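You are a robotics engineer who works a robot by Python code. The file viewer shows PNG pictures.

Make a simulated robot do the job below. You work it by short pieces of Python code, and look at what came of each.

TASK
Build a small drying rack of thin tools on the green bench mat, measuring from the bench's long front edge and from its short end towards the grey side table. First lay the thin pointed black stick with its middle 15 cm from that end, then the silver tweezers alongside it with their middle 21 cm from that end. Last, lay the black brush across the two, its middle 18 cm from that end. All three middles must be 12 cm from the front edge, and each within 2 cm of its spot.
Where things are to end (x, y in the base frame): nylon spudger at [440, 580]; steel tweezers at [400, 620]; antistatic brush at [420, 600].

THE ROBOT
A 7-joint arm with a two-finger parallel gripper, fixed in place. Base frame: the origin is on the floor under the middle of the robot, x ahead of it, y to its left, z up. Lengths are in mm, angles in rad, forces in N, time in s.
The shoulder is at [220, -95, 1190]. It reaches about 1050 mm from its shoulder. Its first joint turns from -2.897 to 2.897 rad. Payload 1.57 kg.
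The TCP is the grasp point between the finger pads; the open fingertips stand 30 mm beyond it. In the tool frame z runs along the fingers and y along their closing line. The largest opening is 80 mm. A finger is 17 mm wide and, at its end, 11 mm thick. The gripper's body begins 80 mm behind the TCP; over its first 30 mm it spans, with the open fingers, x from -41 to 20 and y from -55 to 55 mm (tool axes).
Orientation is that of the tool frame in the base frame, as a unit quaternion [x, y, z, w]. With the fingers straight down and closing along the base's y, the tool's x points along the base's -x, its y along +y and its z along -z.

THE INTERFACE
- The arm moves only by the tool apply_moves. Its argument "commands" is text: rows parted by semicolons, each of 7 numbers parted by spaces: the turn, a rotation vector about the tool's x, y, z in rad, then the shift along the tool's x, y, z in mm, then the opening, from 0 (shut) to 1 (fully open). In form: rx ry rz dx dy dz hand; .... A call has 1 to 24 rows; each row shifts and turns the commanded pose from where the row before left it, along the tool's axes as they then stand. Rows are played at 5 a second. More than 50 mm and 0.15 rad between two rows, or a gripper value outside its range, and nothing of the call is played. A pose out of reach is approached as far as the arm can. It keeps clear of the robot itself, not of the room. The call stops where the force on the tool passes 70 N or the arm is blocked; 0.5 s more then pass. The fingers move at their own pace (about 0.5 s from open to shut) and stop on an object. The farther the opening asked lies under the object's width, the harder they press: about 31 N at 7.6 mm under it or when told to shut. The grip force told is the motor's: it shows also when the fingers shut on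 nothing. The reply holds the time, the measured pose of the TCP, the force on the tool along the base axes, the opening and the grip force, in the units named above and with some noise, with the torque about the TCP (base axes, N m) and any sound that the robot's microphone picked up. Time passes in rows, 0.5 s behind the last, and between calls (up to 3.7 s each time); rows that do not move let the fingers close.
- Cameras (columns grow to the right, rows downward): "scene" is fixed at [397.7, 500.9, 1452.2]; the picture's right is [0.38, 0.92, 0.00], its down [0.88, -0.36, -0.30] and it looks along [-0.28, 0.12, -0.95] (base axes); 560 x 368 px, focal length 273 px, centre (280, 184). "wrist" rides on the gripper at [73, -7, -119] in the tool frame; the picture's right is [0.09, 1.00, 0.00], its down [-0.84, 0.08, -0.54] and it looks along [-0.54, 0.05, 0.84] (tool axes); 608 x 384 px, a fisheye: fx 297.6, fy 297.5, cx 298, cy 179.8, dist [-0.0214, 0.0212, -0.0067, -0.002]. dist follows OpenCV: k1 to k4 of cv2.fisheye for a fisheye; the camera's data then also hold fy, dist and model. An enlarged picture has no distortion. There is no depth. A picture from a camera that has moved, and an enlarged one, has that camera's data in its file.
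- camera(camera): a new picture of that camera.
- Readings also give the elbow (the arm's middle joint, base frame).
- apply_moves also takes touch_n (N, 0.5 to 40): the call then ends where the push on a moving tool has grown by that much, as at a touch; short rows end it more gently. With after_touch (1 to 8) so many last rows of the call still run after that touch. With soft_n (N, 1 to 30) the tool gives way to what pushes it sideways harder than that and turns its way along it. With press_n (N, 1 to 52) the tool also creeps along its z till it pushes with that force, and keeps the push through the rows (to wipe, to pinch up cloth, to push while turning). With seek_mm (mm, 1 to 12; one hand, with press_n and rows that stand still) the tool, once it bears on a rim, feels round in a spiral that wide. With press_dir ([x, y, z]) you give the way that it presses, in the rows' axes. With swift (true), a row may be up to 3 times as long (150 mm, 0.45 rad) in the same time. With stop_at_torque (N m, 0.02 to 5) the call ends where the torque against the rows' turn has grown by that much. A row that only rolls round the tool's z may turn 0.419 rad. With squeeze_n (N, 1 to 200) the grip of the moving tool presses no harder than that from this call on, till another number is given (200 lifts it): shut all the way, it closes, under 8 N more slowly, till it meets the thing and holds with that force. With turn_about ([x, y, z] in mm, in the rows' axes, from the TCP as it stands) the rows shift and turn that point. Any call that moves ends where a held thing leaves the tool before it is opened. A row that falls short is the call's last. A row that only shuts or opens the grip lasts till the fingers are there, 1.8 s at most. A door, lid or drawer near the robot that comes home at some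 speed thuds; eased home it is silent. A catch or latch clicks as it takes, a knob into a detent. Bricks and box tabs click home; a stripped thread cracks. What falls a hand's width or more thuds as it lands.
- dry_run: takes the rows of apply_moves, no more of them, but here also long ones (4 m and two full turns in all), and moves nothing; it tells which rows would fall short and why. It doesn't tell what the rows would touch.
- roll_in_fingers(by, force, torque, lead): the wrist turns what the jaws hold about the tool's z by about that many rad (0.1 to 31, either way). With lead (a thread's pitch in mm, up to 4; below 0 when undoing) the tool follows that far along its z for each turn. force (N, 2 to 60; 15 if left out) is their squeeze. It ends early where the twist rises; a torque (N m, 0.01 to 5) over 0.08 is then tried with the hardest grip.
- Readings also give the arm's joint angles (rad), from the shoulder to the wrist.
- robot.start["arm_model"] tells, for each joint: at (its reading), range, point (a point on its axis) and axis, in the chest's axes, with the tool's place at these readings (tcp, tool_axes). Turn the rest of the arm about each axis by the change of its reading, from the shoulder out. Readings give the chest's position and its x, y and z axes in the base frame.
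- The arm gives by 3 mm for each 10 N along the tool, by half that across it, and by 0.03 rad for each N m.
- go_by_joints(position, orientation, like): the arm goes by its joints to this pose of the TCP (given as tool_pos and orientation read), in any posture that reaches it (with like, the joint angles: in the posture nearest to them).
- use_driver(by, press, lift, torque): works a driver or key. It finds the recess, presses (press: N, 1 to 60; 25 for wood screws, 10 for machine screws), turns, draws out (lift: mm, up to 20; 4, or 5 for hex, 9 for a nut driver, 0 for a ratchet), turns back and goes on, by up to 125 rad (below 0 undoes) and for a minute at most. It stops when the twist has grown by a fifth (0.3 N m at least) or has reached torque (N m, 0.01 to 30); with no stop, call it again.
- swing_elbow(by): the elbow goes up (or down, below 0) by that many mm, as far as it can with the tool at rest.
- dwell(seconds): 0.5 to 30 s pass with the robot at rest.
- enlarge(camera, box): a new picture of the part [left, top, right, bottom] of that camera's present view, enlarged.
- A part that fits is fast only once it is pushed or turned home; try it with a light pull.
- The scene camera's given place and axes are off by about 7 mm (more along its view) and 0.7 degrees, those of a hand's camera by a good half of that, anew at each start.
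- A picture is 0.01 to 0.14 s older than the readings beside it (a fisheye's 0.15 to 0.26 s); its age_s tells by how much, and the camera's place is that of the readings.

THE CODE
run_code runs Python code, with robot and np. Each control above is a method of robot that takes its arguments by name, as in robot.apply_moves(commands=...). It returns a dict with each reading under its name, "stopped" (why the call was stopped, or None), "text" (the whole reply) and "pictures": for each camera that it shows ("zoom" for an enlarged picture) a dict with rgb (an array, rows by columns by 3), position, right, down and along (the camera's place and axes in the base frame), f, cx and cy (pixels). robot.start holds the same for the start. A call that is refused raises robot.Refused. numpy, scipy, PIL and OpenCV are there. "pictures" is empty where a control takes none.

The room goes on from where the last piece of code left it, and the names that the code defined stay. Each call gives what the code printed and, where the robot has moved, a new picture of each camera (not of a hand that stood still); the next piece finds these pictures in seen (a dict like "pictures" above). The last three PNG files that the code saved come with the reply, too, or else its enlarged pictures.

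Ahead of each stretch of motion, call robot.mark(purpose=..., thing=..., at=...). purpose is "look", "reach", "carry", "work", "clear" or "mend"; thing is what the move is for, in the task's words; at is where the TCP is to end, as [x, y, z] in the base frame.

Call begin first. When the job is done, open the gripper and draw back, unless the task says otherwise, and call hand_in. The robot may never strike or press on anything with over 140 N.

Request:
begin()

```text
The code runs in /workdir/runs/start0.
t: 0.0
tool_pos: [-27.1, 543.5, 968.8]
orientation: [0.001, 1.0, 0.0, 0.0]
force: [0.3, -1.1, -0.5]
torque: [-0.01, 0.0, -0.04]
grip_width: 79.9
gripper_force: 0.1
joint angles: [-2.0, 0.923, -0.098, 1.379, -0.157, 0.986, 1.606]
elbow: [69.5, 243.6, 1420.1]
chest position: [220.6, 0.4, 1190.0]
chest axes: [[1.0, 0.0004, -0.0004], [-0.0004, 1.0, -0.0009], [0.0004, 0.0009, 1.0]]
at 0 s; pictures: scene, wrist
```

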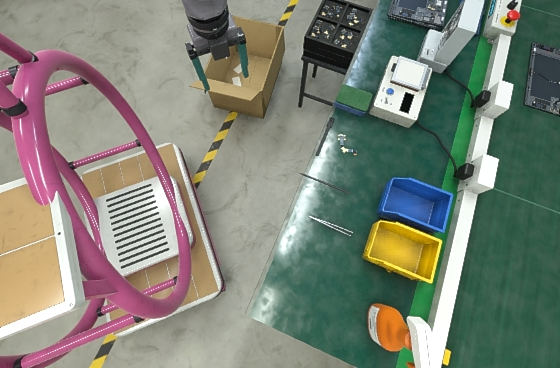

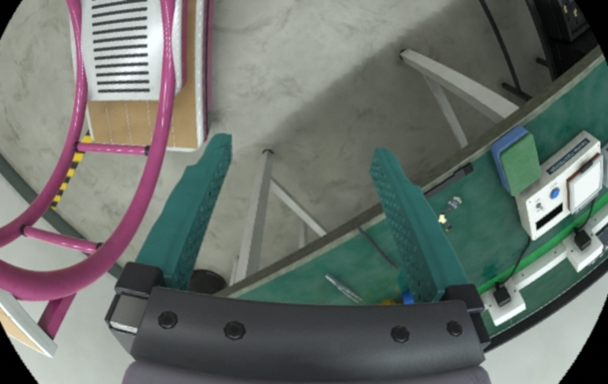

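```python
print(robot.start.keys())
for k,v in robot.start.items():
    if k not in('pictures',): print(k, v)
for c,p in robot.start['pictures'].items():
    print(c,{k:v for k,v in p.items() if k!='rgb'})
from PIL import Image
r=robot.enlarge(camera='scene',box=[240,80,460,260])
print(r['text']); z=r['pictures']['zoom']; print({k:v for k,v in z.items() if k!='rgb'}, z['rgb'].shape)
Image.fromarray(z['rgb']).save('z1.png')
Image.fromarray(robot.start['pictures']['scene']['rgb']).resize((1680,1104),Image.LANCZOS).save('s0.png')
```

```text
dict_keys(['stopped', 'text', 't', 'tool_pos', 'orientation', 'force', 'torque', 'grip_width', 'gripper_force', 'joint angles', 'elbow', 'chest position', 'chest axes', 'pictures', 'arm_model'])
stopped None
text t: 0.0
tool_pos: [-27.1, 543.5, 968.8]
orientation: [0.001, 1.0, 0.0, 0.0]
force: [0.3, -1.1, -0.5]
torque: [-0.01, 0.0, -0.04]
grip_width: 79.9
gripper_force: 0.1
joint angles: [-2.0, 0.923, -0.098, 1.379, -0.157, 0.986, 1.606]
elbow: [69.5, 243.6, 1420.1]
chest position: [220.6, 0.4, 1190.0]
chest axes: [[1.0, 0.0004, -0.0004], [-0.0004, 1.0, -0.0009], [0.0004, 0.0009, 1.0]]
t 0.0
tool_pos [-27.1, 543.5, 968.8]
orientation [0.001, 1.0, 0.0, 0.0]
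force [0.3, -1.1, -0.5]
torque [-0.01, 0.0, -0.04]
grip_width 79.9
gripper_force 0.1
joint angles [-2.0, 0.923, -0.098, 1.379, -0.157, 0.986, 1.606]
elbow [69.5, 243.6, 1420.1]
chest position [220.6, 0.4, 1190.0]
chest axes [[1.0, 0.0004, -0.0004], [-0.0004, 1.0, -0.0009], [0.0004, 0.0009, 1.0]]
arm_model {'at': [-1.99927, 0.92258, -0.09861, 1.37933, -0.15708, 0.98611, 1.60658], 'range': [[-2.86234, 2.86234], [-1.46608, 2.05949], [-2.56563, 2.56563], [0.03491, 2.56563], [-2.86234, 2.86234], [-2.86234, 2.86234], [-3.00197, 3.00197]], 'point': [[-0.4, -95.9, -149.5], [-0.5, -96.1, 0.5], [-43.7, -1.6, 79.3], [-151.0, 242.7, 230.9], [-190.1, 355.2, 179.3], [-247.8, 542.7, 5.5], [-247.7, 542.7, -64.5]], 'axis': [[0.0004, 0.0009, -1.0], [-0.9096, -0.4155, -0.0007], [-0.3315, 0.7246, 0.6043], [-0.9298, -0.3594, -0.0791], [-0.22, 0.7153, -0.6633], [-0.8653, -0.0308, -0.5003], [0.0001, 0.0011, -1.0]], 'slides': [False, False, False, False, False, False, False], 'tcp': [-247.7, 542.9, -219.5], 'tool_axes': [[-1.0, -0.0004, -0.0001], [-0.0004, 1.0, 0.0011], [0.0001, 0.0011, -1.0]]}
scene {'position': array([ 397.7,  500.9, 1452.2]), 'right': array([0.3811, 0.9245, 0.    ]), 'down': array([ 0.8813, -0.3633, -0.3022]), 'along': array([-0.2794,  0.1152, -0.9532]), 'f': 272.9, 'cx': 280.0, 'cy': 184.0, 'age_s': 0.084}
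wrist {'position': array([-100.2,  539. , 1087.1]), 'right': array([-9.270e-02,  9.957e-01,  1.000e-04]), 'down': array([0.8375, 0.078 , 0.5408]), 'along': array([ 0.5385,  0.0502, -0.8411]), 'f': 297.6, 'cx': 298.0, 'cy': 179.8, 'fy': 297.5, 'dist': array([-0.0214,  0.0212, -0.0067, -0.002 ]), 'model': 'fisheye', 'age_s': 0.251}
2.04 times; it has an f, cx and cy of its own
{'position': array([ 397.7,  500.9, 1452.2]), 'right': array([0.3811, 0.9245, 0.    ]), 'down': array([ 0.8813, -0.3633, -0.3022]), 'along': array([-0.2794,  0.1152, -0.9532]), 'f': 557.9, 'cx': 136.9, 'cy': 212.6, 'age_s': 0.084} (368, 560, 3)
at 0 s; pictures: z1.png, s0.png
```

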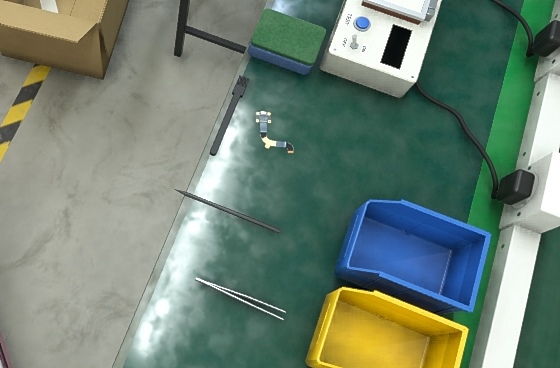

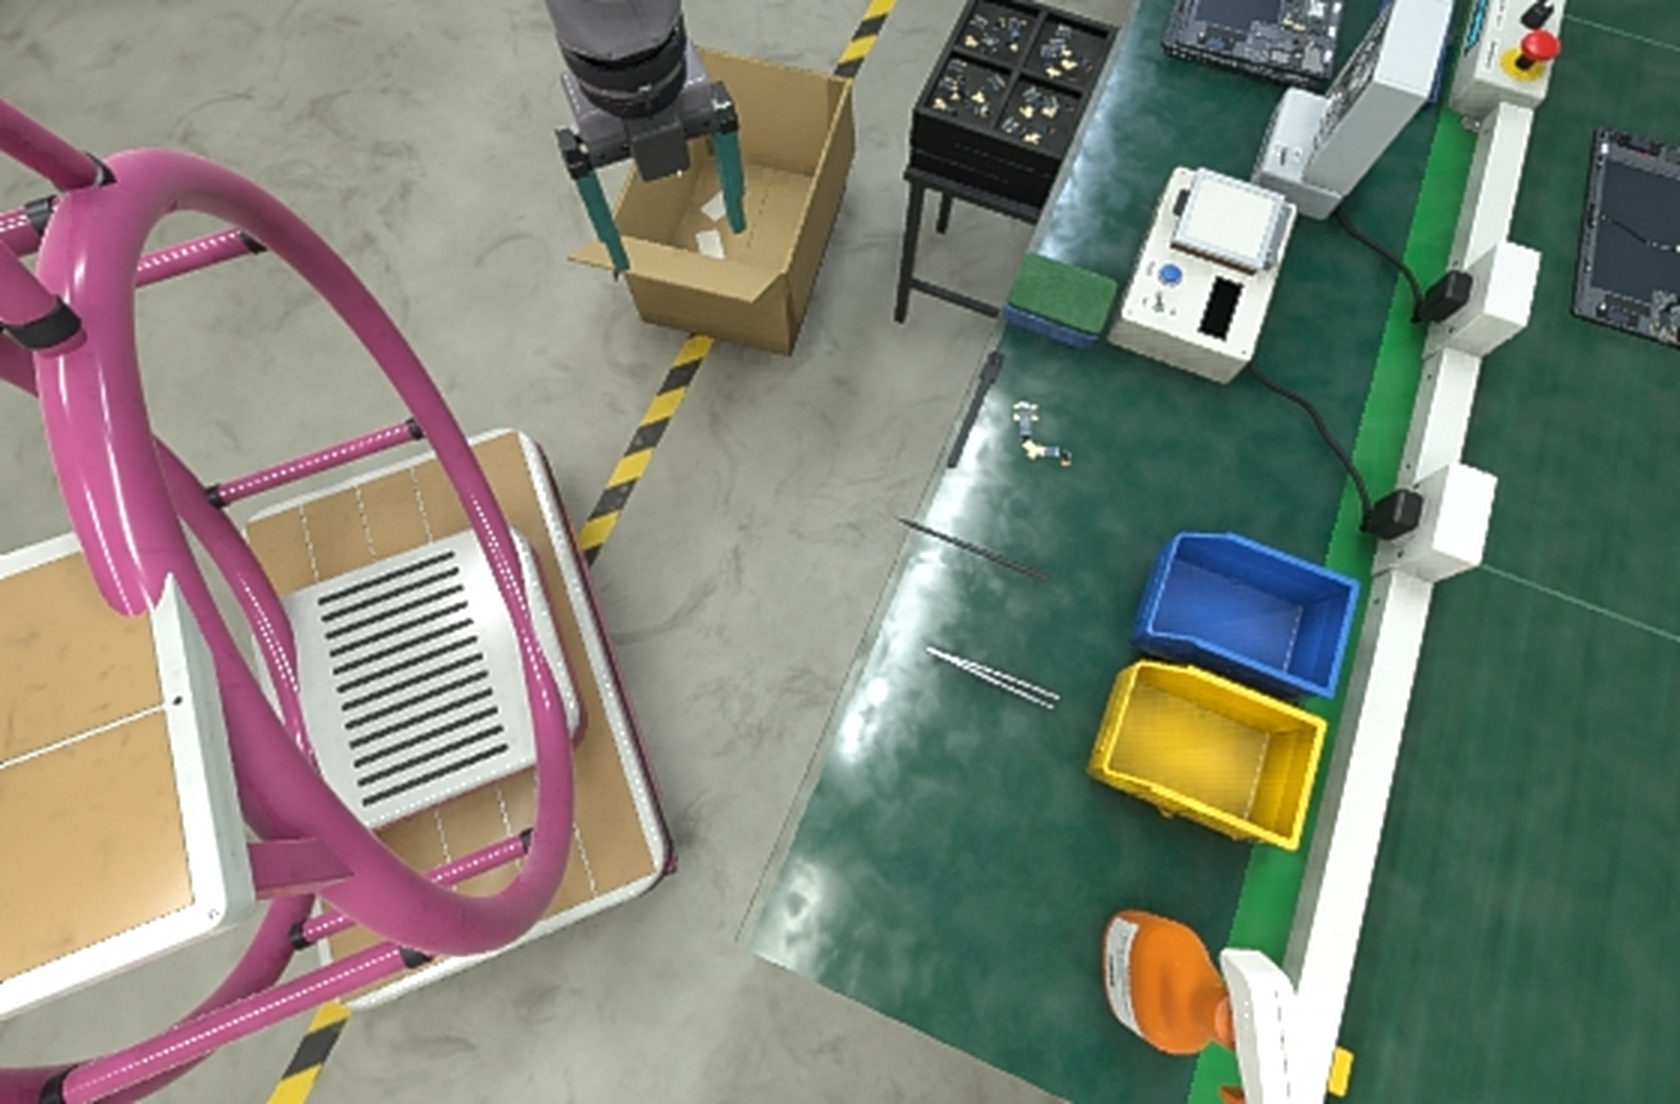

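```python
def zoom(cam,box,name=None,scale=2):
    r=robot.enlarge(camera=cam,box=box); z=r['pictures']['zoom']
    if name:
        im=Image.fromarray(z['rgb']); im.resize((im.width*scale,im.height*scale),Image.LANCZOS).save(name)
    print(name, r['text'], {k:v for k,v in z.items() if k!='rgb'}, z['rgb'].shape)
    return z
zb=zoom('scene',[290,105,380,165],'zb.png')
zs=zoom('scene',[280,155,370,215],'zs.png')
zt=zoom('scene',[285,195,375,255],'zt.png')
```

```text
zb.png 6.13 times; it has an f, cx and cy of its own {'position': array([ 397.7,  500.9, 1452.2]), 'right': array([0.3811, 0.9245, 0.    ]), 'down': array([ 0.8813, -0.3633, -0.3022]), 'along': array([-0.2794,  0.1152, -0.9532]), 'f': 1673.7, 'cx': -57.3, 'cy': 484.5, 'age_s': 0.084} (368, 560, 3)
zs.png 6.13 times; it has an f, cx and cy of its own {'position': array([ 397.7,  500.9, 1452.2]), 'right': array([0.3811, 0.9245, 0.    ]), 'down': array([ 0.8813, -0.3633, -0.3022]), 'along': array([-0.2794,  0.1152, -0.9532]), 'f': 1673.7, 'cx': 4.0, 'cy': 177.9, 'age_s': 0.084} (368, 560, 3)
zt.png 6.13 times; it has an f, cx and cy of its own {'position': array([ 397.7,  500.9, 1452.2]), 'right': array([0.3811, 0.9245, 0.    ]), 'down': array([ 0.8813, -0.3633, -0.3022]), 'along': array([-0.2794,  0.1152, -0.9532]), 'f': 1673.7, 'cx': -26.7, 'cy': -67.5, 'age_s': 0.084} (368, 560, 3)
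at 0 s; pictures: zb.png, zs.png, zt.png
```

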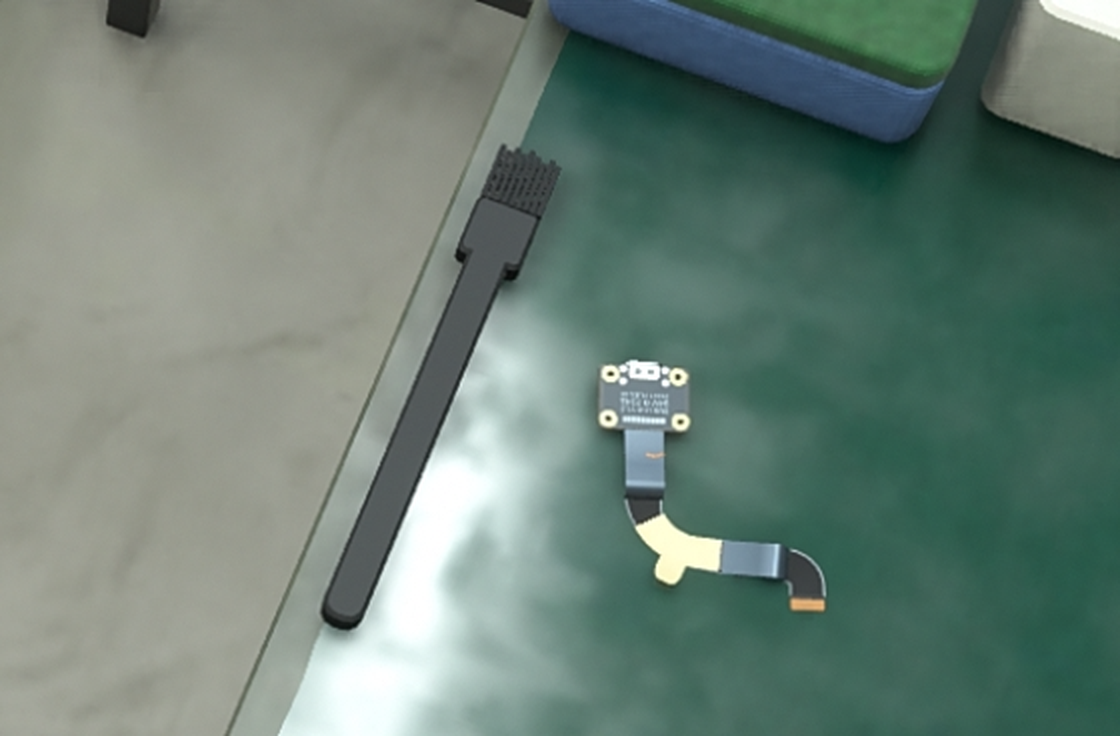

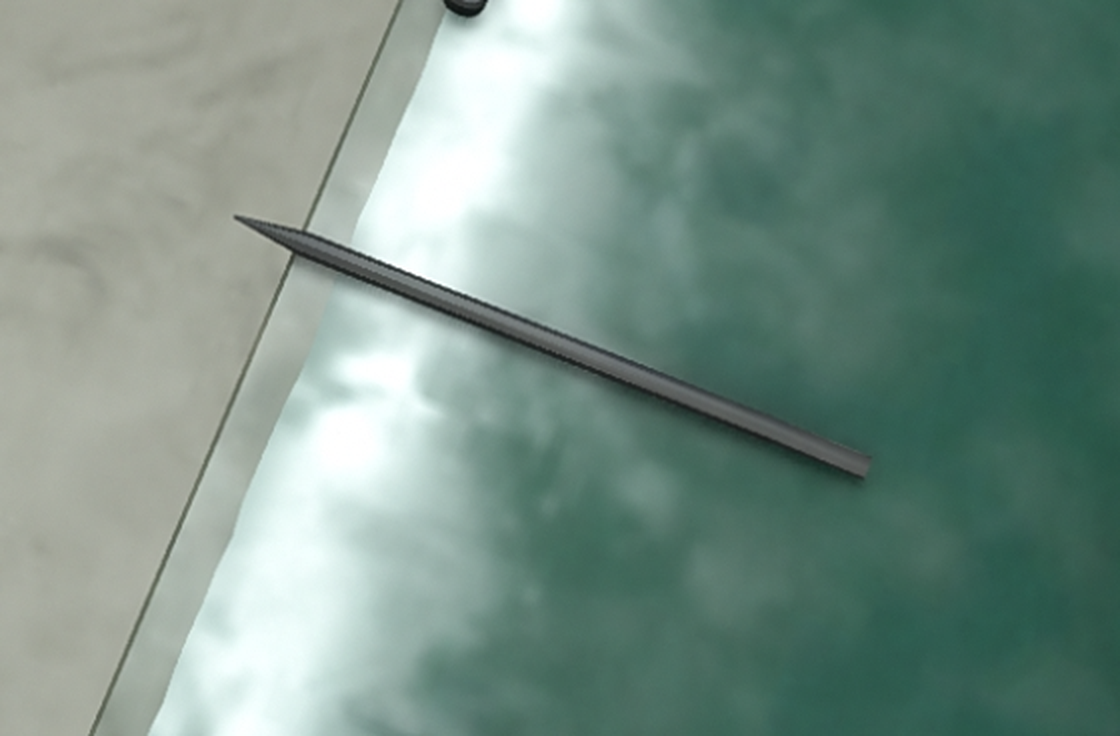

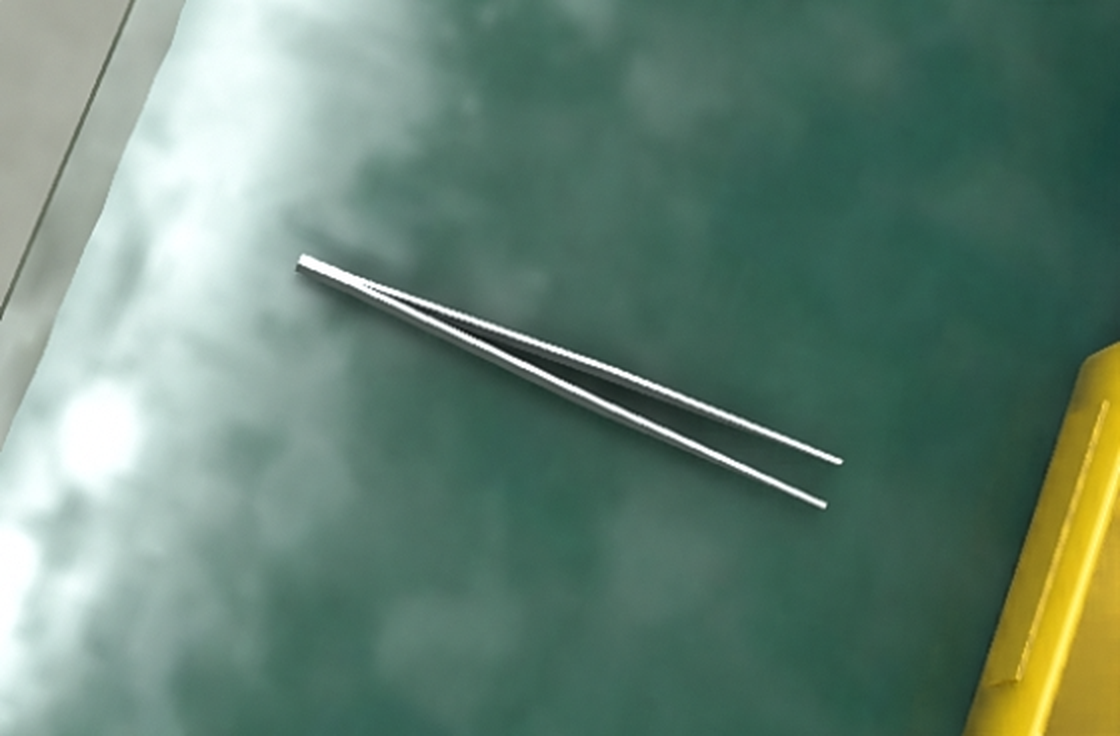

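```python
wb=zoom('wrist',[400,150,510,240],'wb.png')
wt=zoom('wrist',[305,215,415,310],'wt.png')
zc=zoom('scene',[220,270,370,368],'zc.png')
```

```text
wb.png 3.85 times; it has an f, cx and cy of its own {'position': array([-100.2,  539. , 1087.1]), 'right': array([-9.270e-02,  9.957e-01,  1.000e-04]), 'down': array([0.8375, 0.078 , 0.5408]), 'along': array([ 0.5385,  0.0502, -0.8411]), 'f': 1146.5, 'cx': -410.5, 'cy': 229.8, 'age_s': 0.251} (608, 608, 3)
wt.png 4.81 times; it has an f, cx and cy of its own {'position': array([-100.2,  539. , 1087.1]), 'right': array([-9.270e-02,  9.957e-01,  1.000e-04]), 'down': array([0.8375, 0.078 , 0.5408]), 'along': array([ 0.5385,  0.0502, -0.8411]), 'f': 1431.0, 'cx': -34.1, 'cy': -138.6, 'age_s': 0.251} (608, 608, 3)
zc.png 3.73 times; it has an f, cx and cy of its own {'position': array([ 397.7,  500.9, 1452.2]), 'right': array([0.3811, 0.9245, 0.    ]), 'down': array([ 0.8813, -0.3633, -0.3022]), 'along': array([-0.2794,  0.1152, -0.9532]), 'f': 1018.8, 'cx': 224.0, 'cy': -318.9, 'age_s': 0.084} (368, 560, 3)
at 0 s; pictures: wb.png, wt.png, zc.png
```

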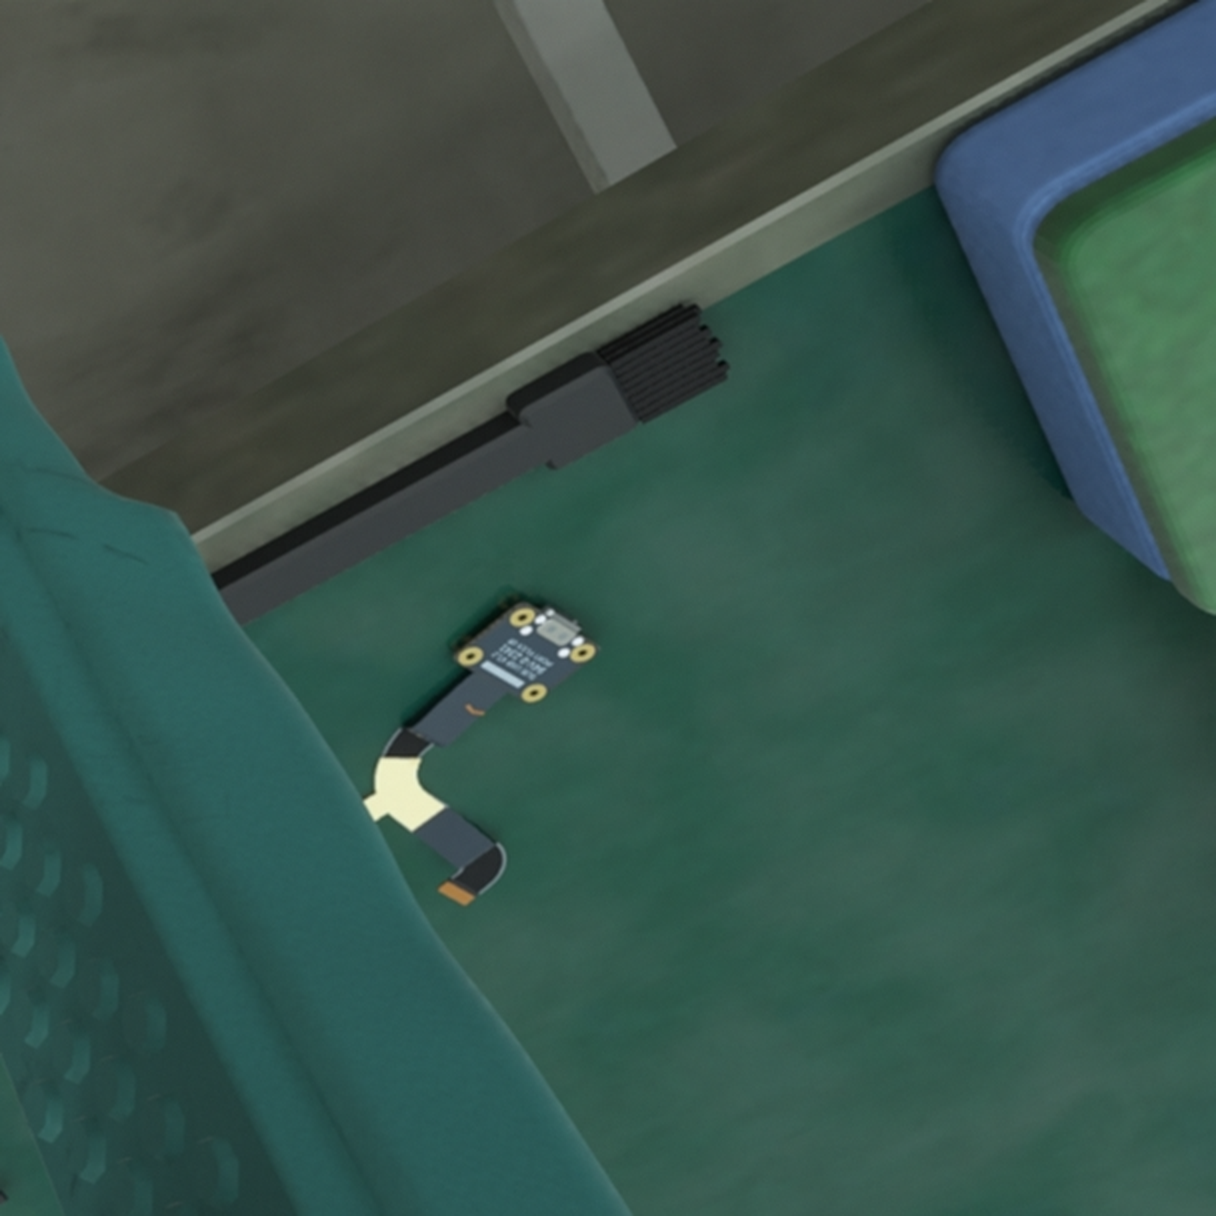

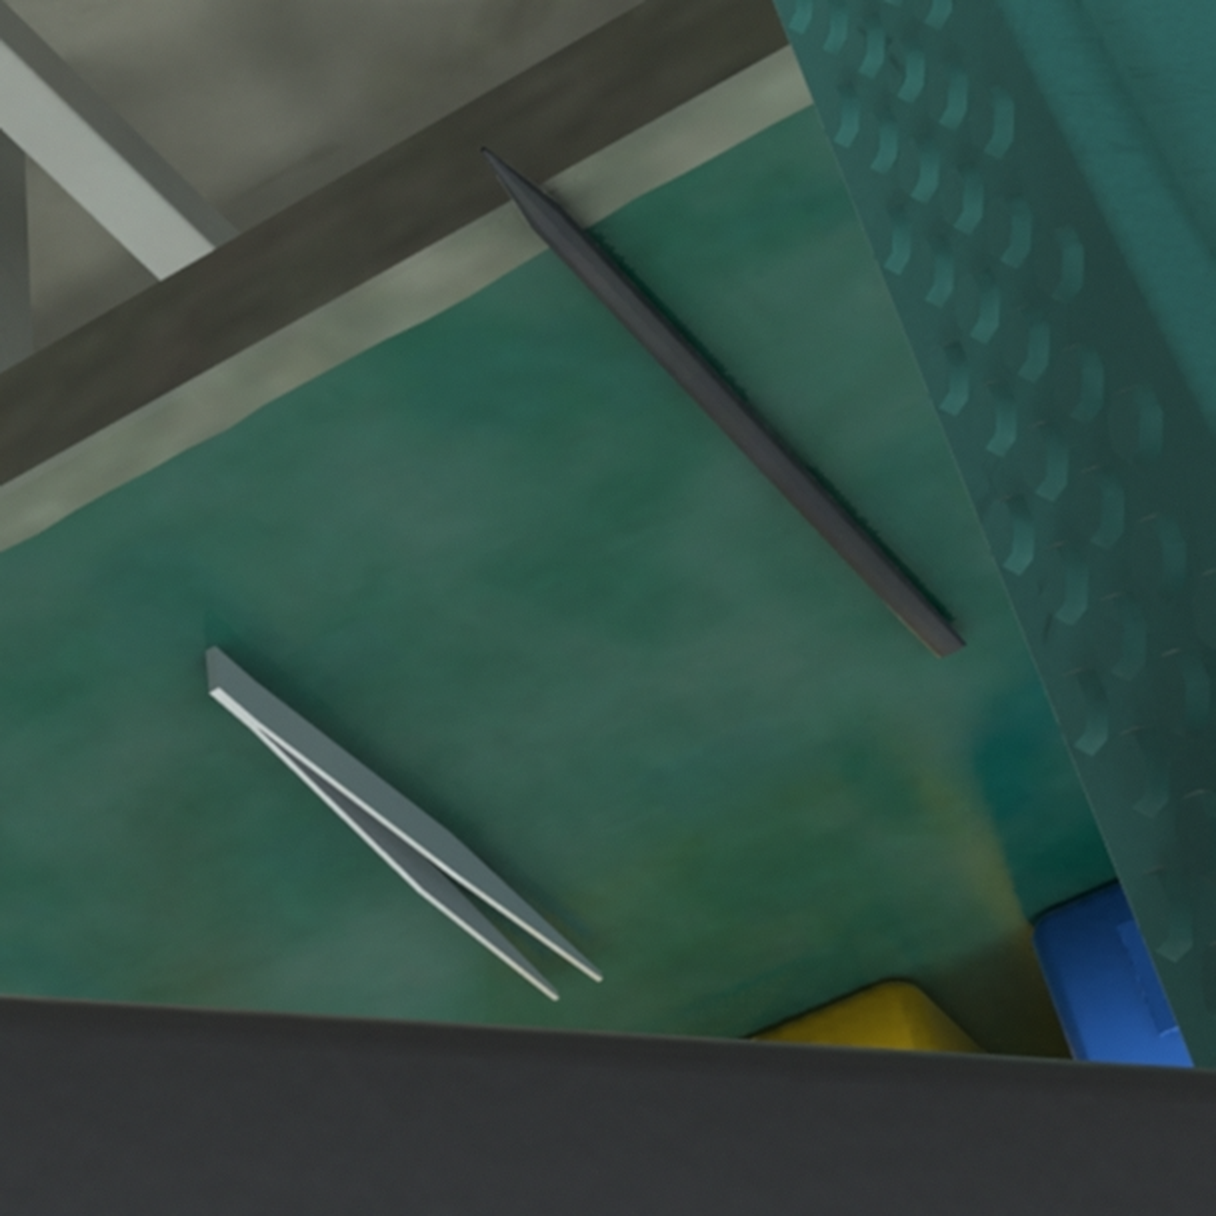

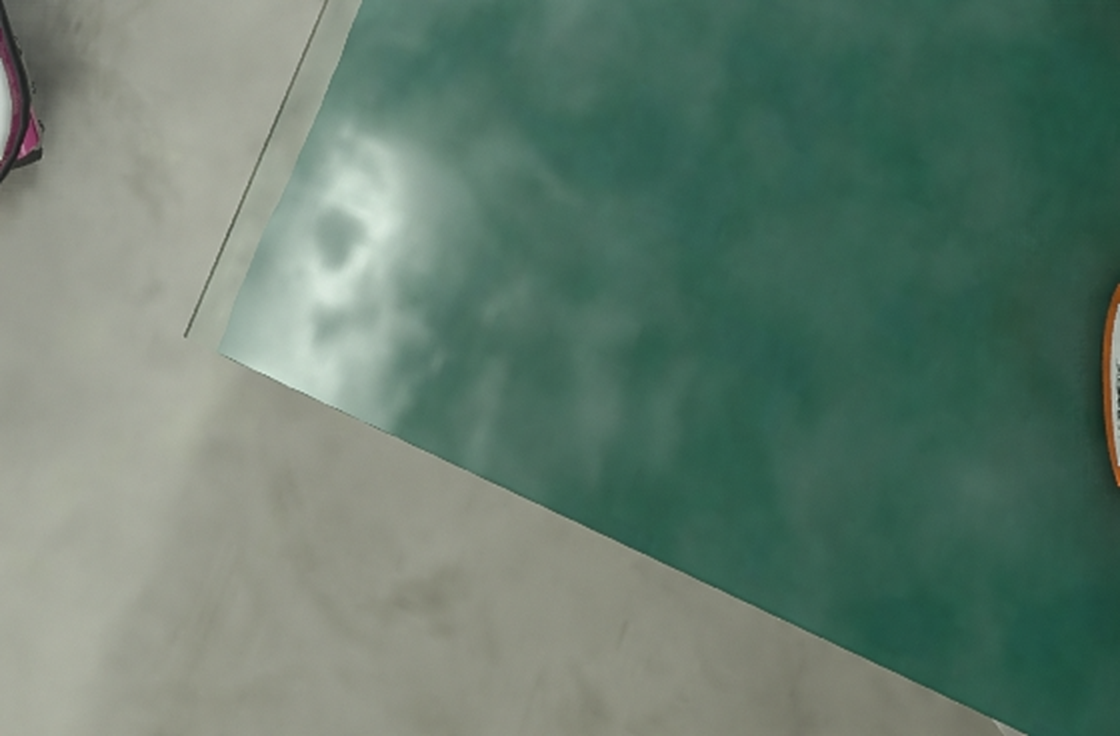

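```python
np.set_printoptions(precision=1,suppress=True)
def ray(z,u,v,s=2):
    u=(u+0.5)/s-0.5; v=(v+0.5)/s-0.5
    d=z['along']+z['right']*(u-z['cx'])/z['f']+z['down']*(v-z['cy'])/z['f']
    return np.array(z['position'],float), d/np.linalg.norm(d)
def tri(*rays):
    A=np.zeros((3,3));b=np.zeros(3)
    for o,d in rays:
        M=np.eye(3)-np.outer(d,d);A+=M;b+=M@o
    p=np.linalg.solve(A,b)
    return p,[round(float(np.linalg.norm(np.cross(p-o,d))),1) for o,d in rays]
def onz(z,u,v,h,s=2):
    o,d=ray(z,u,v,s); return o+d*(h-o[2])/d[2]
pairs={'hole1':((zb,610,374),(wb,522,617)),'hole2':((zb,679,377),(wb,583,653)),'hole3':((zb,608,418),(wb,470,656)),'hole4':((zb,680,422),(wb,534,693)),
'orange':((zb,808,605),(wb,456,893)),
'stip':((zs,235,216),(wt,483,149)),'send':((zs,868,467),(wt,953,651)),
'tw_heel':((zt,301,259),(wt,214,692)),'tw_t1':((zt,842,462),(wt,601,979)),'tw_t2':((zt,826,506),(wt,557,998))}
for k,(a,b) in pairs.items(): print(k,tri(ray(*a),ray(*b)))
```

```text
hole1 (array([122.5, 798. , 756.3]), [3.1, 3.1])
hole2 (array([129.3, 812.3, 756.3]), [3.0, 3.0])
hole3 (array([132.3, 792.8, 755.6]), [3.0, 3.0])
hole4 (array([139.5, 807.7, 755.6]), [3.1, 3.1])
orange (array([191. , 815.1, 753.1]), [3.1, 3.1])
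stip (array([181.7, 646.9, 754.5]), [2.8, 2.8])
send (array([286.6, 750.4, 755.1]), [2.9, 2.9])
tw_heel (array([302.7, 622.8, 760.6]), [2.8, 2.8])
tw_t1 (array([383.1, 709.4, 756.6]), [2.9, 2.9])
tw_t2 (array([389.9, 702.3, 756.5]), [2.9, 2.9])
at 0 s; pictures: none, as the robot has not moved
```

```python
H=752
c=onz(zc,185,337,H); print('corner',c, 'mat corner',onz(zc,219,353,H))
e1=onz(zc,326,0,H); e2=onz(zs,92,735,H); e3=onz(zs,402,0,H); e4=onz(zb,228,735,H); e5=onz(zb,462,180,H)
print(e1,e2,e3,e4,e5)
s1=onz(zc,1000,722,H); print(s1)
ul=(e5-c); ul/=np.linalg.norm(ul); us=(s1-c); us/=np.linalg.norm(us)
print(np.degrees(np.arctan2(ul[1],ul[0])),np.degrees(np.arctan2(us[1],us[0])))
for d in (150,210,180): print(d,c+ul*d+us*120)
print('stick',onz(zs,235,216,H+3),onz(zs,868,467,H+3))
print('tw',onz(zt,301,259,H+9),onz(zt,842,462,H+5),onz(zt,826,506,H+5))
print('brush',onz(zb,340,620,H+6),onz(zb,532,152,H+6), onz(zb,466,257,H+6),onz(zb,505,268,H+6),onz(zb,328,598,H+6),onz(zb,364,612,H+6))
print('wrist edge',onz(wt,0,487,H),onz(wt,790,45,H))
zz=zoom('scene',[330,280,480,368],'zz.png')
zz2=zoom('scene',[160,0,290,100],'zz2.png')
```

```text
corner [456.8 387.3 752. ] mat corner [465.2 395.6 752. ]
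[379.9 464.8 752. ] [277.  569.8 752. ] [148.  700.5 752. ] [170.7 677.5 752. ] [ 62.9 786.7 752. ]
[647.3 575.5 752. ]
134.60437291365466 44.65788464177756
150 [436.9 578.5 752. ]
210 [394.7 621.2 752. ]
180 [415.8 599.8 752. ]
stick [182.3 644.  755. ] [287.4 747.4 755. ]
tw [303.  619.9 761. ] [383.6 706.4 757. ] [390.3 699.2 757. ]
brush [156.9 710.7 758. ] [ 65.3 802.7 758. ] [ 84.6 776.4 758. ] [ 90.6 783.6 758. ] [151.  710.5 758. ] [157.2 716.5 758. ]
wrist edge [265.2 584.5 752. ] [159.6 692.5 752. ]
zz.png 3.73 times; it has an f, cx and cy of its own {'position': array([ 397.7,  500.9, 1452.2]), 'right': array([0.4, 0.9, 0. ]), 'down': array([ 0.9, -0.4, -0.3]), 'along': array([-0.3,  0.1, -1. ]), 'f': 1018.8, 'cx': -186.7, 'cy': -318.9, 'age_s': 0.084} (368, 560, 3)
zz2.png 3.68 times; it has an f, cx and cy of its own {'position': array([ 397.7,  500.9, 1452.2]), 'right': array([0.4, 0.9, 0. ]), 'down': array([ 0.9, -0.4, -0.3]), 'along': array([-0.3,  0.1, -1. ]), 'f': 1004.2, 'cx': 482.4, 'cy': 677.1, 'age_s': 0.084} (368, 560, 3)
at 0 s; pictures: zz.png, zz2.png
```

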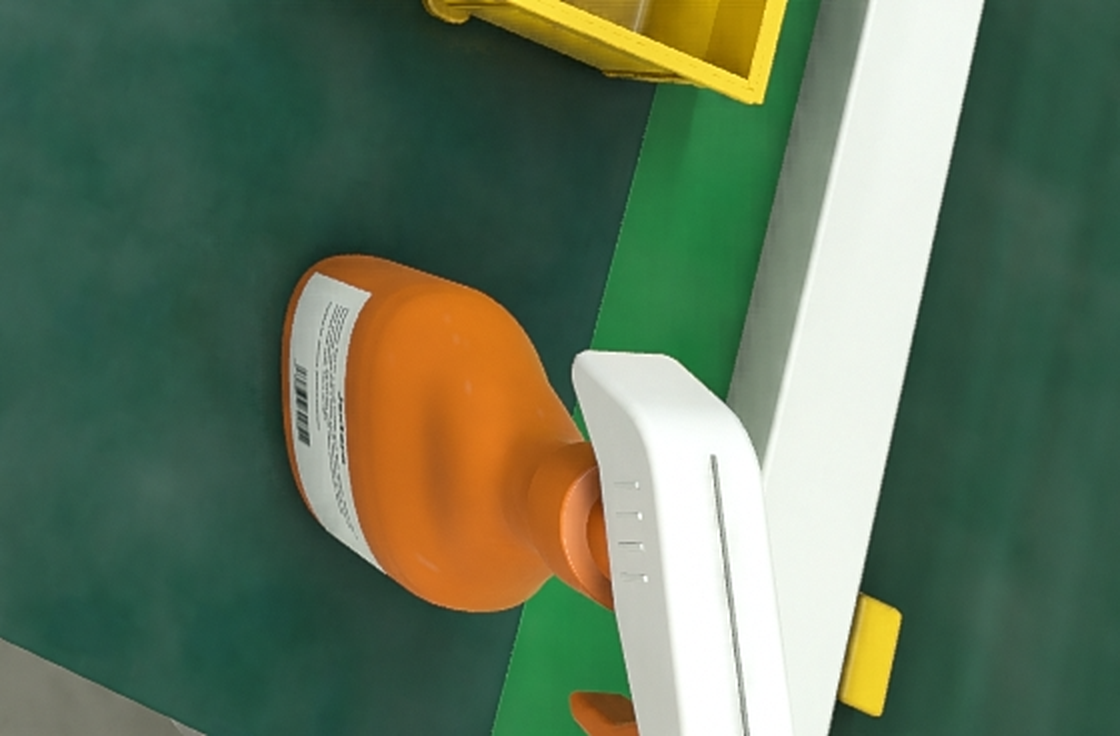

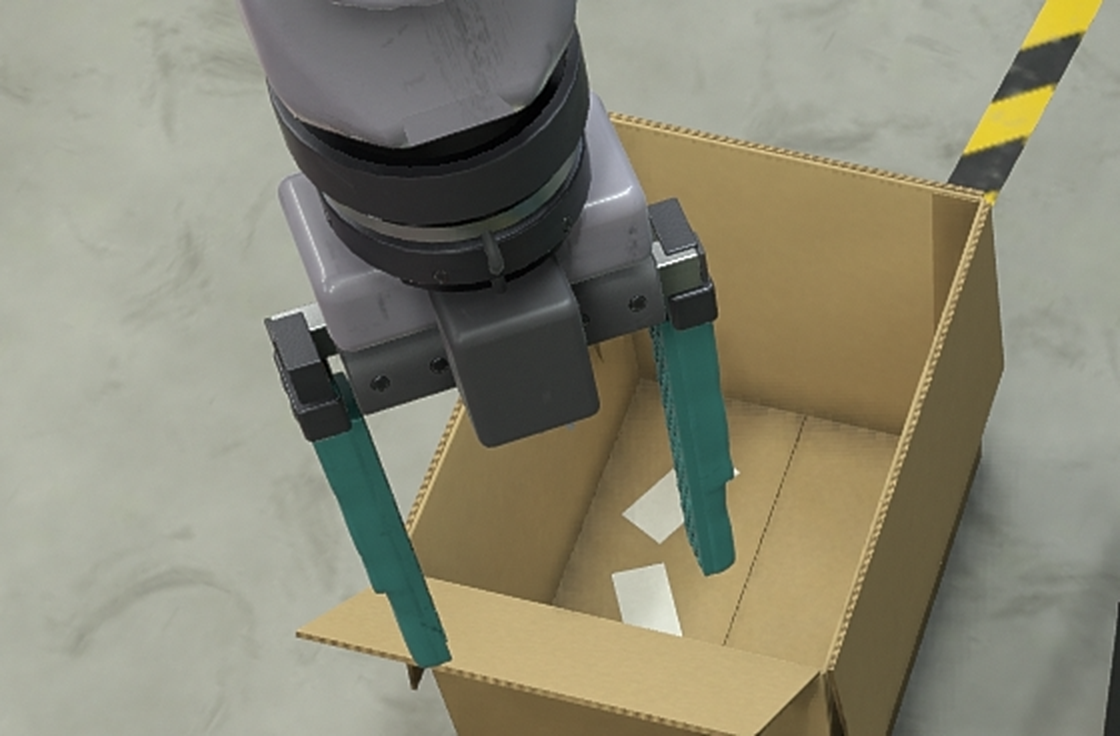

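```python
from scipy.spatial.transform import Rotation as Rot, Slerp
import cv2
np.set_printoptions(precision=2,suppress=True)
def Rdown(ydeg):
    a=np.radians(ydeg); y=np.array([np.cos(a),np.sin(a),0]); z=np.array([0,0,-1.]); x=np.cross(y,z)
    return Rot.from_matrix(np.c_[x,y,z])
state={'p':np.array(robot.start['tool_pos'],float),'R':Rot.from_quat(robot.start['orientation']),'g':1.0}
def rows_from(poses,p0,R0):
    out=[]
    for p,R,g in poses:
        rv=(R0.inv()*R).as_rotvec(); d=R0.inv().apply(p-p0)
        out.append(' '.join(['%.5f'%x for x in rv]+['%.3f'%x for x in d]+['%.4f'%g]))
        p0,R0=p,R
    return '; '.join(out)
def bez(ctrl,t):
    c=[np.array(x,float) for x in ctrl]
    while len(c)>1: c=[(1-t)*a+t*b for a,b in zip(c[:-1],c[1:])]
    return c[0]
def plan(ctrl,R1=None,g1=None,vmax=42,wmax=0.13,nmin=2,rot_span=(0,1),g_span=(0,1)):
    p0,R0,g0=state['p'],state['R'],state['g']
    R1=R0 if R1 is None else R1; g1=g0 if g1 is None else g1
    ts=np.linspace(0,1,400); P=np.array([bez([p0]+list(ctrl),t) for t in ts])
    S=np.r_[0,np.cumsum(np.linalg.norm(np.diff(P,axis=0),axis=1))]
    rv=(R0.inv()*R1).as_rotvec()
    for n in range(nmin,25):
        u=np.arange(1,n+1)/n; a=0.3
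        s=np.where(u<a,u*u/(2*a*(1-a)),np.where(u>1-a,1-(1-u)**2/(2*a*(1-a)),(u-a/2)/(1-a)))
        fr=np.clip((s-rot_span[0])/(rot_span[1]-rot_span[0]),0,1)
        if np.max(np.diff(np.r_[0,s]))*S[-1]<=vmax and np.max(np.diff(np.r_[0,fr]))*np.linalg.norm(rv)<=wmax: break
    fg=np.clip((s-g_span[0])/(g_span[1]-g_span[0]),0,1)
    return [(np.array([np.interp(si*S[-1],S,P[:,k]) for k in range(3)]),R0*Rot.from_rotvec(rv*f),g0+(g1-g0)*h) for si,f,h in zip(s,fr,fg)]
log=[]
def run(poses,**kw):
    r=robot.apply_moves(commands=rows_from(poses,state['p'],state['R']),**kw)
    log.append(r)
    if r['stopped']:
        state['p']=np.array(r['tool_pos'],float); state['R']=Rot.from_quat(r['orientation'])
    else: state['p'],state['R']=poses[-1][0],poses[-1][1]
    state['g']=poses[-1][2]
    print(len(poses),'rows; aim',poses[-1][0],'\n',r['text'])
    print('rot err deg',np.degrees((Rot.from_quat(r['orientation'])*poses[-1][1].inv()).as_rotvec()))
    return r
ps=[(np.array(p,float),Rdown(a),0.5) for p,a in [((235,697,850),134.6),((235,697,783),134.6),((438,579,783),134.6),((345,661,783),134.6),((396,621,783),134.6),((111,757,783),44.6),((417,600,790),44.6)]]
print(robot.dry_run(commands=rows_from(ps,state['p'],state['R']))['text'])
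f1=zoom('wrist',[180,115,260,195],'f1.png',1)
f2=zoom('wrist',[350,130,430,210],'f2.png',1)
```

```text
would fall short: row 6, 7 (row 6: the arm is stretched; short by 112.0 mm and 0.576 rad; another posture of the arm reaches the last pose)
f1.png 6.84 times; it has an f, cx and cy of its own {'position': array([-100.2,  539. , 1087.1]), 'right': array([-0.09,  1.  ,  0.  ]), 'down': array([0.84, 0.08, 0.54]), 'along': array([ 0.54,  0.05, -0.84]), 'f': 2034.2, 'cx': 869.6, 'cy': 487.9, 'age_s': 0.251} (608, 608, 3)
f2.png 6.69 times; it has an f, cx and cy of its own {'position': array([-100.2,  539. , 1087.1]), 'right': array([-0.09,  1.  ,  0.  ]), 'down': array([0.84, 0.08, 0.54]), 'along': array([ 0.54,  0.05, -0.84]), 'f': 1989.6, 'cx': -351.3, 'cy': 375.8, 'age_s': 0.251} (608, 608, 3)
at 0 s; pictures: scene, wrist, f1.png, f2.png
```

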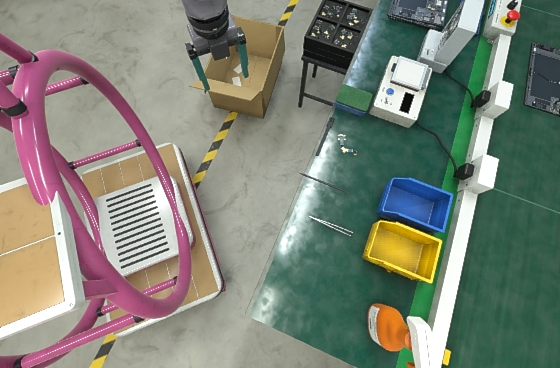

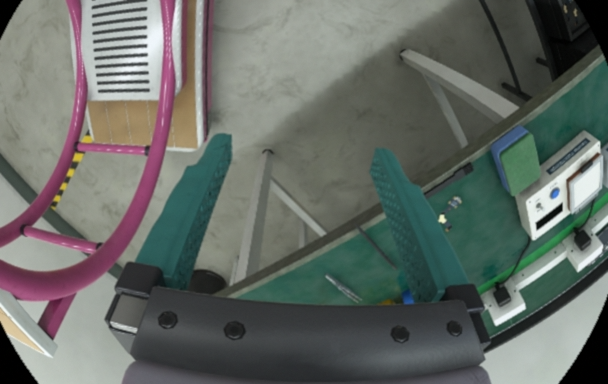

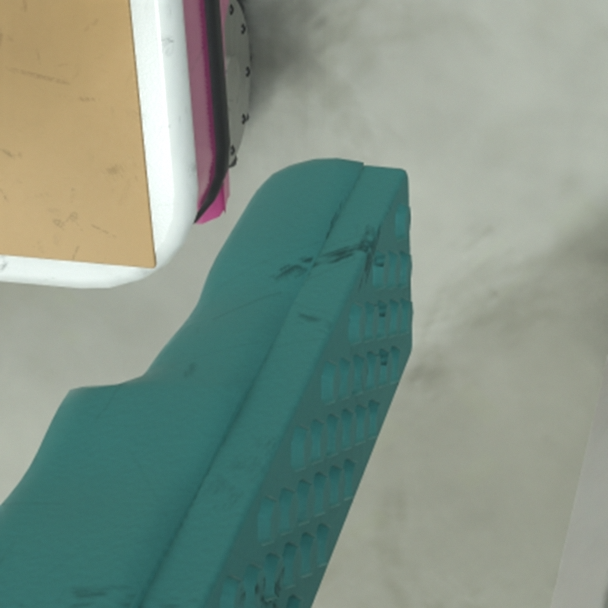

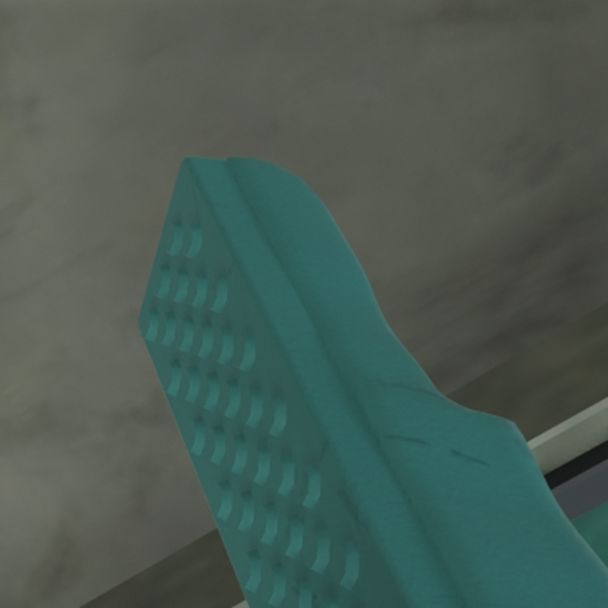

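```python
def totool(o,d,p,R): return R.inv().apply(o-p),R.inv().apply(d)
for z,pts,y in((f1,[(408,170),(412,345)],-40),(f2,[(187,158),(139,322)],40)):
    for u,v in pts:
        o,d=totool(*ray(z,u,v,1),state['p'],state['R']); print('y plane',o+d*(y-o[1])/d[1],' z30',o+d*(30-o[2])/d[2], o)
am=robot.start['arm_model']
C=np.array(robot.start['chest position']); CA=np.array(robot.start['chest axes']).T
def fk(q):
    R=np.eye(3);t=np.zeros(3);pts=[]
    for i in range(7):
        a=np.array(am['axis'][i]);a/=np.linalg.norm(a);p=np.array(am['point'][i])
        pts.append(C+CA@(R@p+t))
        Ri=Rot.from_rotvec(a*(q[i]-am['at'][i])).as_matrix()
        t=R@(p-Ri@p)+t;R=R@Ri
    return C+CA@(R@np.array(am['tcp'])+t),CA@R@np.array(am['tool_axes']).T,np.array(pts)
q=np.array(am['at'])
for e in (0.035,0.2,0.3,0.4,0.5,0.6,0.7,0.8,0.9,1.0,1.2,1.38):
    q[3]=e;_,_,pts=fk(q);print(e,np.linalg.norm(pts[5]-pts[1]))
SH=pts[1];print(SH)
def Rt(ydeg,tilt): return Rdown(ydeg)*Rot.from_rotvec([0,np.radians(tilt),0])
def wd(p,R): return np.linalg.norm(np.array(p)-R.apply([0,0,225])-SH)
for t in (0,-5,-10,-15): 
    R=Rt(134.6,t);print('stick',t,R.apply([0,0,1]),wd(np.array([235,697,753])-R.apply([0,0,30]),R))
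for t in (0,15,20,25,30,35): 
    R=Rt(44.6,t);print('brush',t,R.apply([0,0,1]),wd(np.array([111,758,756])-R.apply([0,0,30]),R))
```

```text
y plane [ -7.99 -40.    56.63]  z30 [  4.35 -34.62  30.  ] [  73.09   -4.65 -118.3 ]
y plane [-26.24 -40.    56.05]  z30 [-11.4  -34.72  30.  ] [  73.09   -4.65 -118.3 ]
y plane [12.81 40.   10.57]  z30 [ 3.72 46.73 30.  ] [  73.09   -4.65 -118.3 ]
y plane [-1.57 40.   11.45]  z30 [-12.25  46.38  30.  ] [  73.09   -4.65 -118.3 ]
0.035 821.2742717838719
0.2 824.0103953941141
0.3 822.9499177164404
0.4 819.8397992373388
0.5 814.6878971664464
0.6 807.5072297837181
0.7 798.3159479134993
0.8 787.1372954816597
0.9 773.9995596056169
1.0 758.936010849508
1.2 723.1890541162848
1.38 684.8637408330837
[ 220.14  -95.7  1190.59]
stick 0 [ 0.  0. -1.] 813.5918221296649
stick -5 [ 0.06  0.06 -1.  ] 798.4798877465397
stick -10 [ 0.12  0.12 -0.98] 784.2783100293866
stick -15 [ 0.18  0.18 -0.97] 771.1483196952221
brush 0 [ 0.  0. -1.] 879.1847843976079
brush 15 [-0.18  0.18 -0.97] 830.7629886428003
brush 20 [-0.24  0.24 -0.94] 816.6620178784403
brush 25 [-0.3   0.3  -0.91] 803.8658549734189
brush 30 [-0.35  0.36 -0.87] 792.5372829839059
brush 35 [-0.4   0.41 -0.82] 782.8279410910782
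at 0 s; pictures: none, as the robot has not moved
```

```python
from scipy.optimize import least_squares
R00=Rot.from_quat(robot.start['orientation']);p00=np.array(robot.start['tool_pos'],float)
obs=[(f1,408,170,1,-1),(f1,412,345,-1,-1),(f2,187,158,1,1),(f2,139,322,-1,1)]
def res(x):
    out=[]
    for z,u,v,sx,sy in obs:
        o,d=totool(*ray(z,u,v,1),p00,R00); out+=list(np.cross(np.array([sx*x[3],sy*40,30])-o-x[:3],d))
    return out
sol=least_squares(res,[0,0,0,8]);print(sol.x,np.abs(sol.fun).max()); DC=sol.x[:3]
def fix(z,R=None):
    z=dict(z); z['position']=z['position']+(state['R'] if R is None else R).apply(DC); return z
wb_,wt_=fix(wb,R00),fix(wt,R00)
for k,(a,b) in pairs.items(): print(k,tri(ray(*a),ray(wb_ if b[0] is wb else wt_,*b[1:])))
robot.mark(purpose='reach',thing='thin pointed black stick',at=[235,696,783])
ps=plan([(150,650,960),(235,696,920),(235,696,835)],Rdown(134.6),0.4,rot_span=(0,0.85),g_span=(0.1,0.7))
print(robot.dry_run(commands=rows_from(ps,state['p'],state['R']))['text'])
r=run(ps)
```

```text
[ 2.75 -5.75  2.21  7.83] 0.3675012784927816
hole1 (array([121.74, 797.5 , 751.25]), [0.6, 0.6])
hole2 (array([128.59, 811.95, 751.29]), [0.5, 0.5])
hole3 (array([131.6 , 792.21, 750.67]), [0.5, 0.5])
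hole4 (array([138.84, 807.3 , 750.68]), [0.6, 0.6])
orange (array([190.7 , 814.58, 748.4 ]), [0.5, 0.5])
stip (array([180.88, 644.82, 750.29]), [0.1, 0.1])
send (array([286.7 , 749.04, 750.94]), [0.2, 0.2])
tw_heel (array([302.4 , 620.49, 756.75]), [0.2, 0.2])
tw_t1 (array([383.48, 707.64, 752.74]), [0.0, 0.0])
tw_t2 (array([390.29, 700.5 , 752.72]), [0.0, 0.0])
every row is in reach
13 rows; aim [235. 696. 835.] 
 t: 3.6
tool_pos: [232.7, 696.6, 835.3]
orientation: [-0.381, 0.924, 0.0, -0.004]
force: [-0.7, 0.5, 0.8]
torque: [-0.02, 0.0, 0.01]
grip_width: 32.0
gripper_force: 0.0
joint angles: [-1.532, 1.421, 0.072, 0.665, -0.421, 1.246, 0.452]
elbow: [235.1, 343.5, 1214.6]
joints allow a turn about the tool's z of: [2.793, -3.665]
chest position: [220.8, 0.8, 1190.0]
chest axes: [[1.0, 0.0, -0.0006], [0.0, 1.0, -0.0012], [0.0006, 0.0012, 1.0]]
rot err deg [-0.17  0.42  0.22]
at 4 s; pictures: scene, wrist
```

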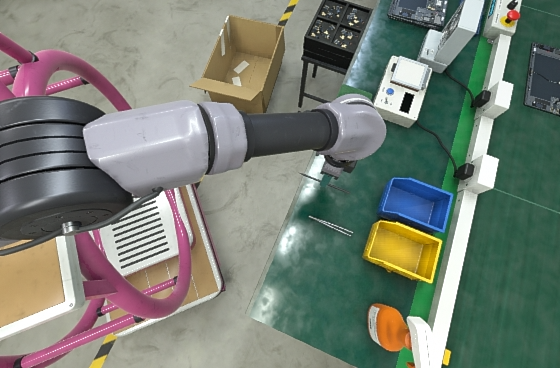

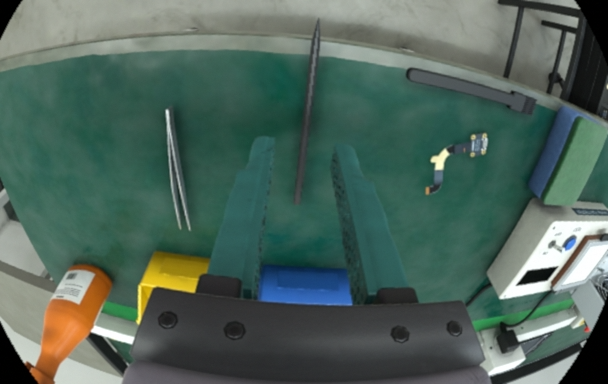

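```python
def zoom(cam,box,name=None,scale=2):
    r=robot.enlarge(camera=cam,box=box); z=r['pictures']['zoom']
    if name:
        im=Image.fromarray(z['rgb']); im.resize((int(im.width*scale),int(im.height*scale)),Image.LANCZOS).save(name)
    print(name, r['text'], z['position'],z['f'],z['cx'],z['cy'])
    z=dict(z); z['R']=state['R']; z['raw']=z['position']
    return fix(z) if cam=='wrist' else z
a1=zoom('wrist',[205,10,405,215],'a1.png')
a2=zoom('wrist',[110,95,250,240],'a2.png')
a3=zoom('wrist',[395,55,545,205],'a3.png')
```

```text
a1.png 2.53 times; it has an f, cx and cy of its own [184.9 640.8 954. ] 753.5 280.8 513.9
a2.png 3.40 times; it has an f, cx and cy of its own [184.9 640.8 954. ] 1012.6 772.9 356.5
a3.png 2.33 times; it has an f, cx and cy of its own [184.9 640.8 954. ] 693.9 -235.8 477.6
at 4 s; pictures: a1.png, a2.png, a3.png
```

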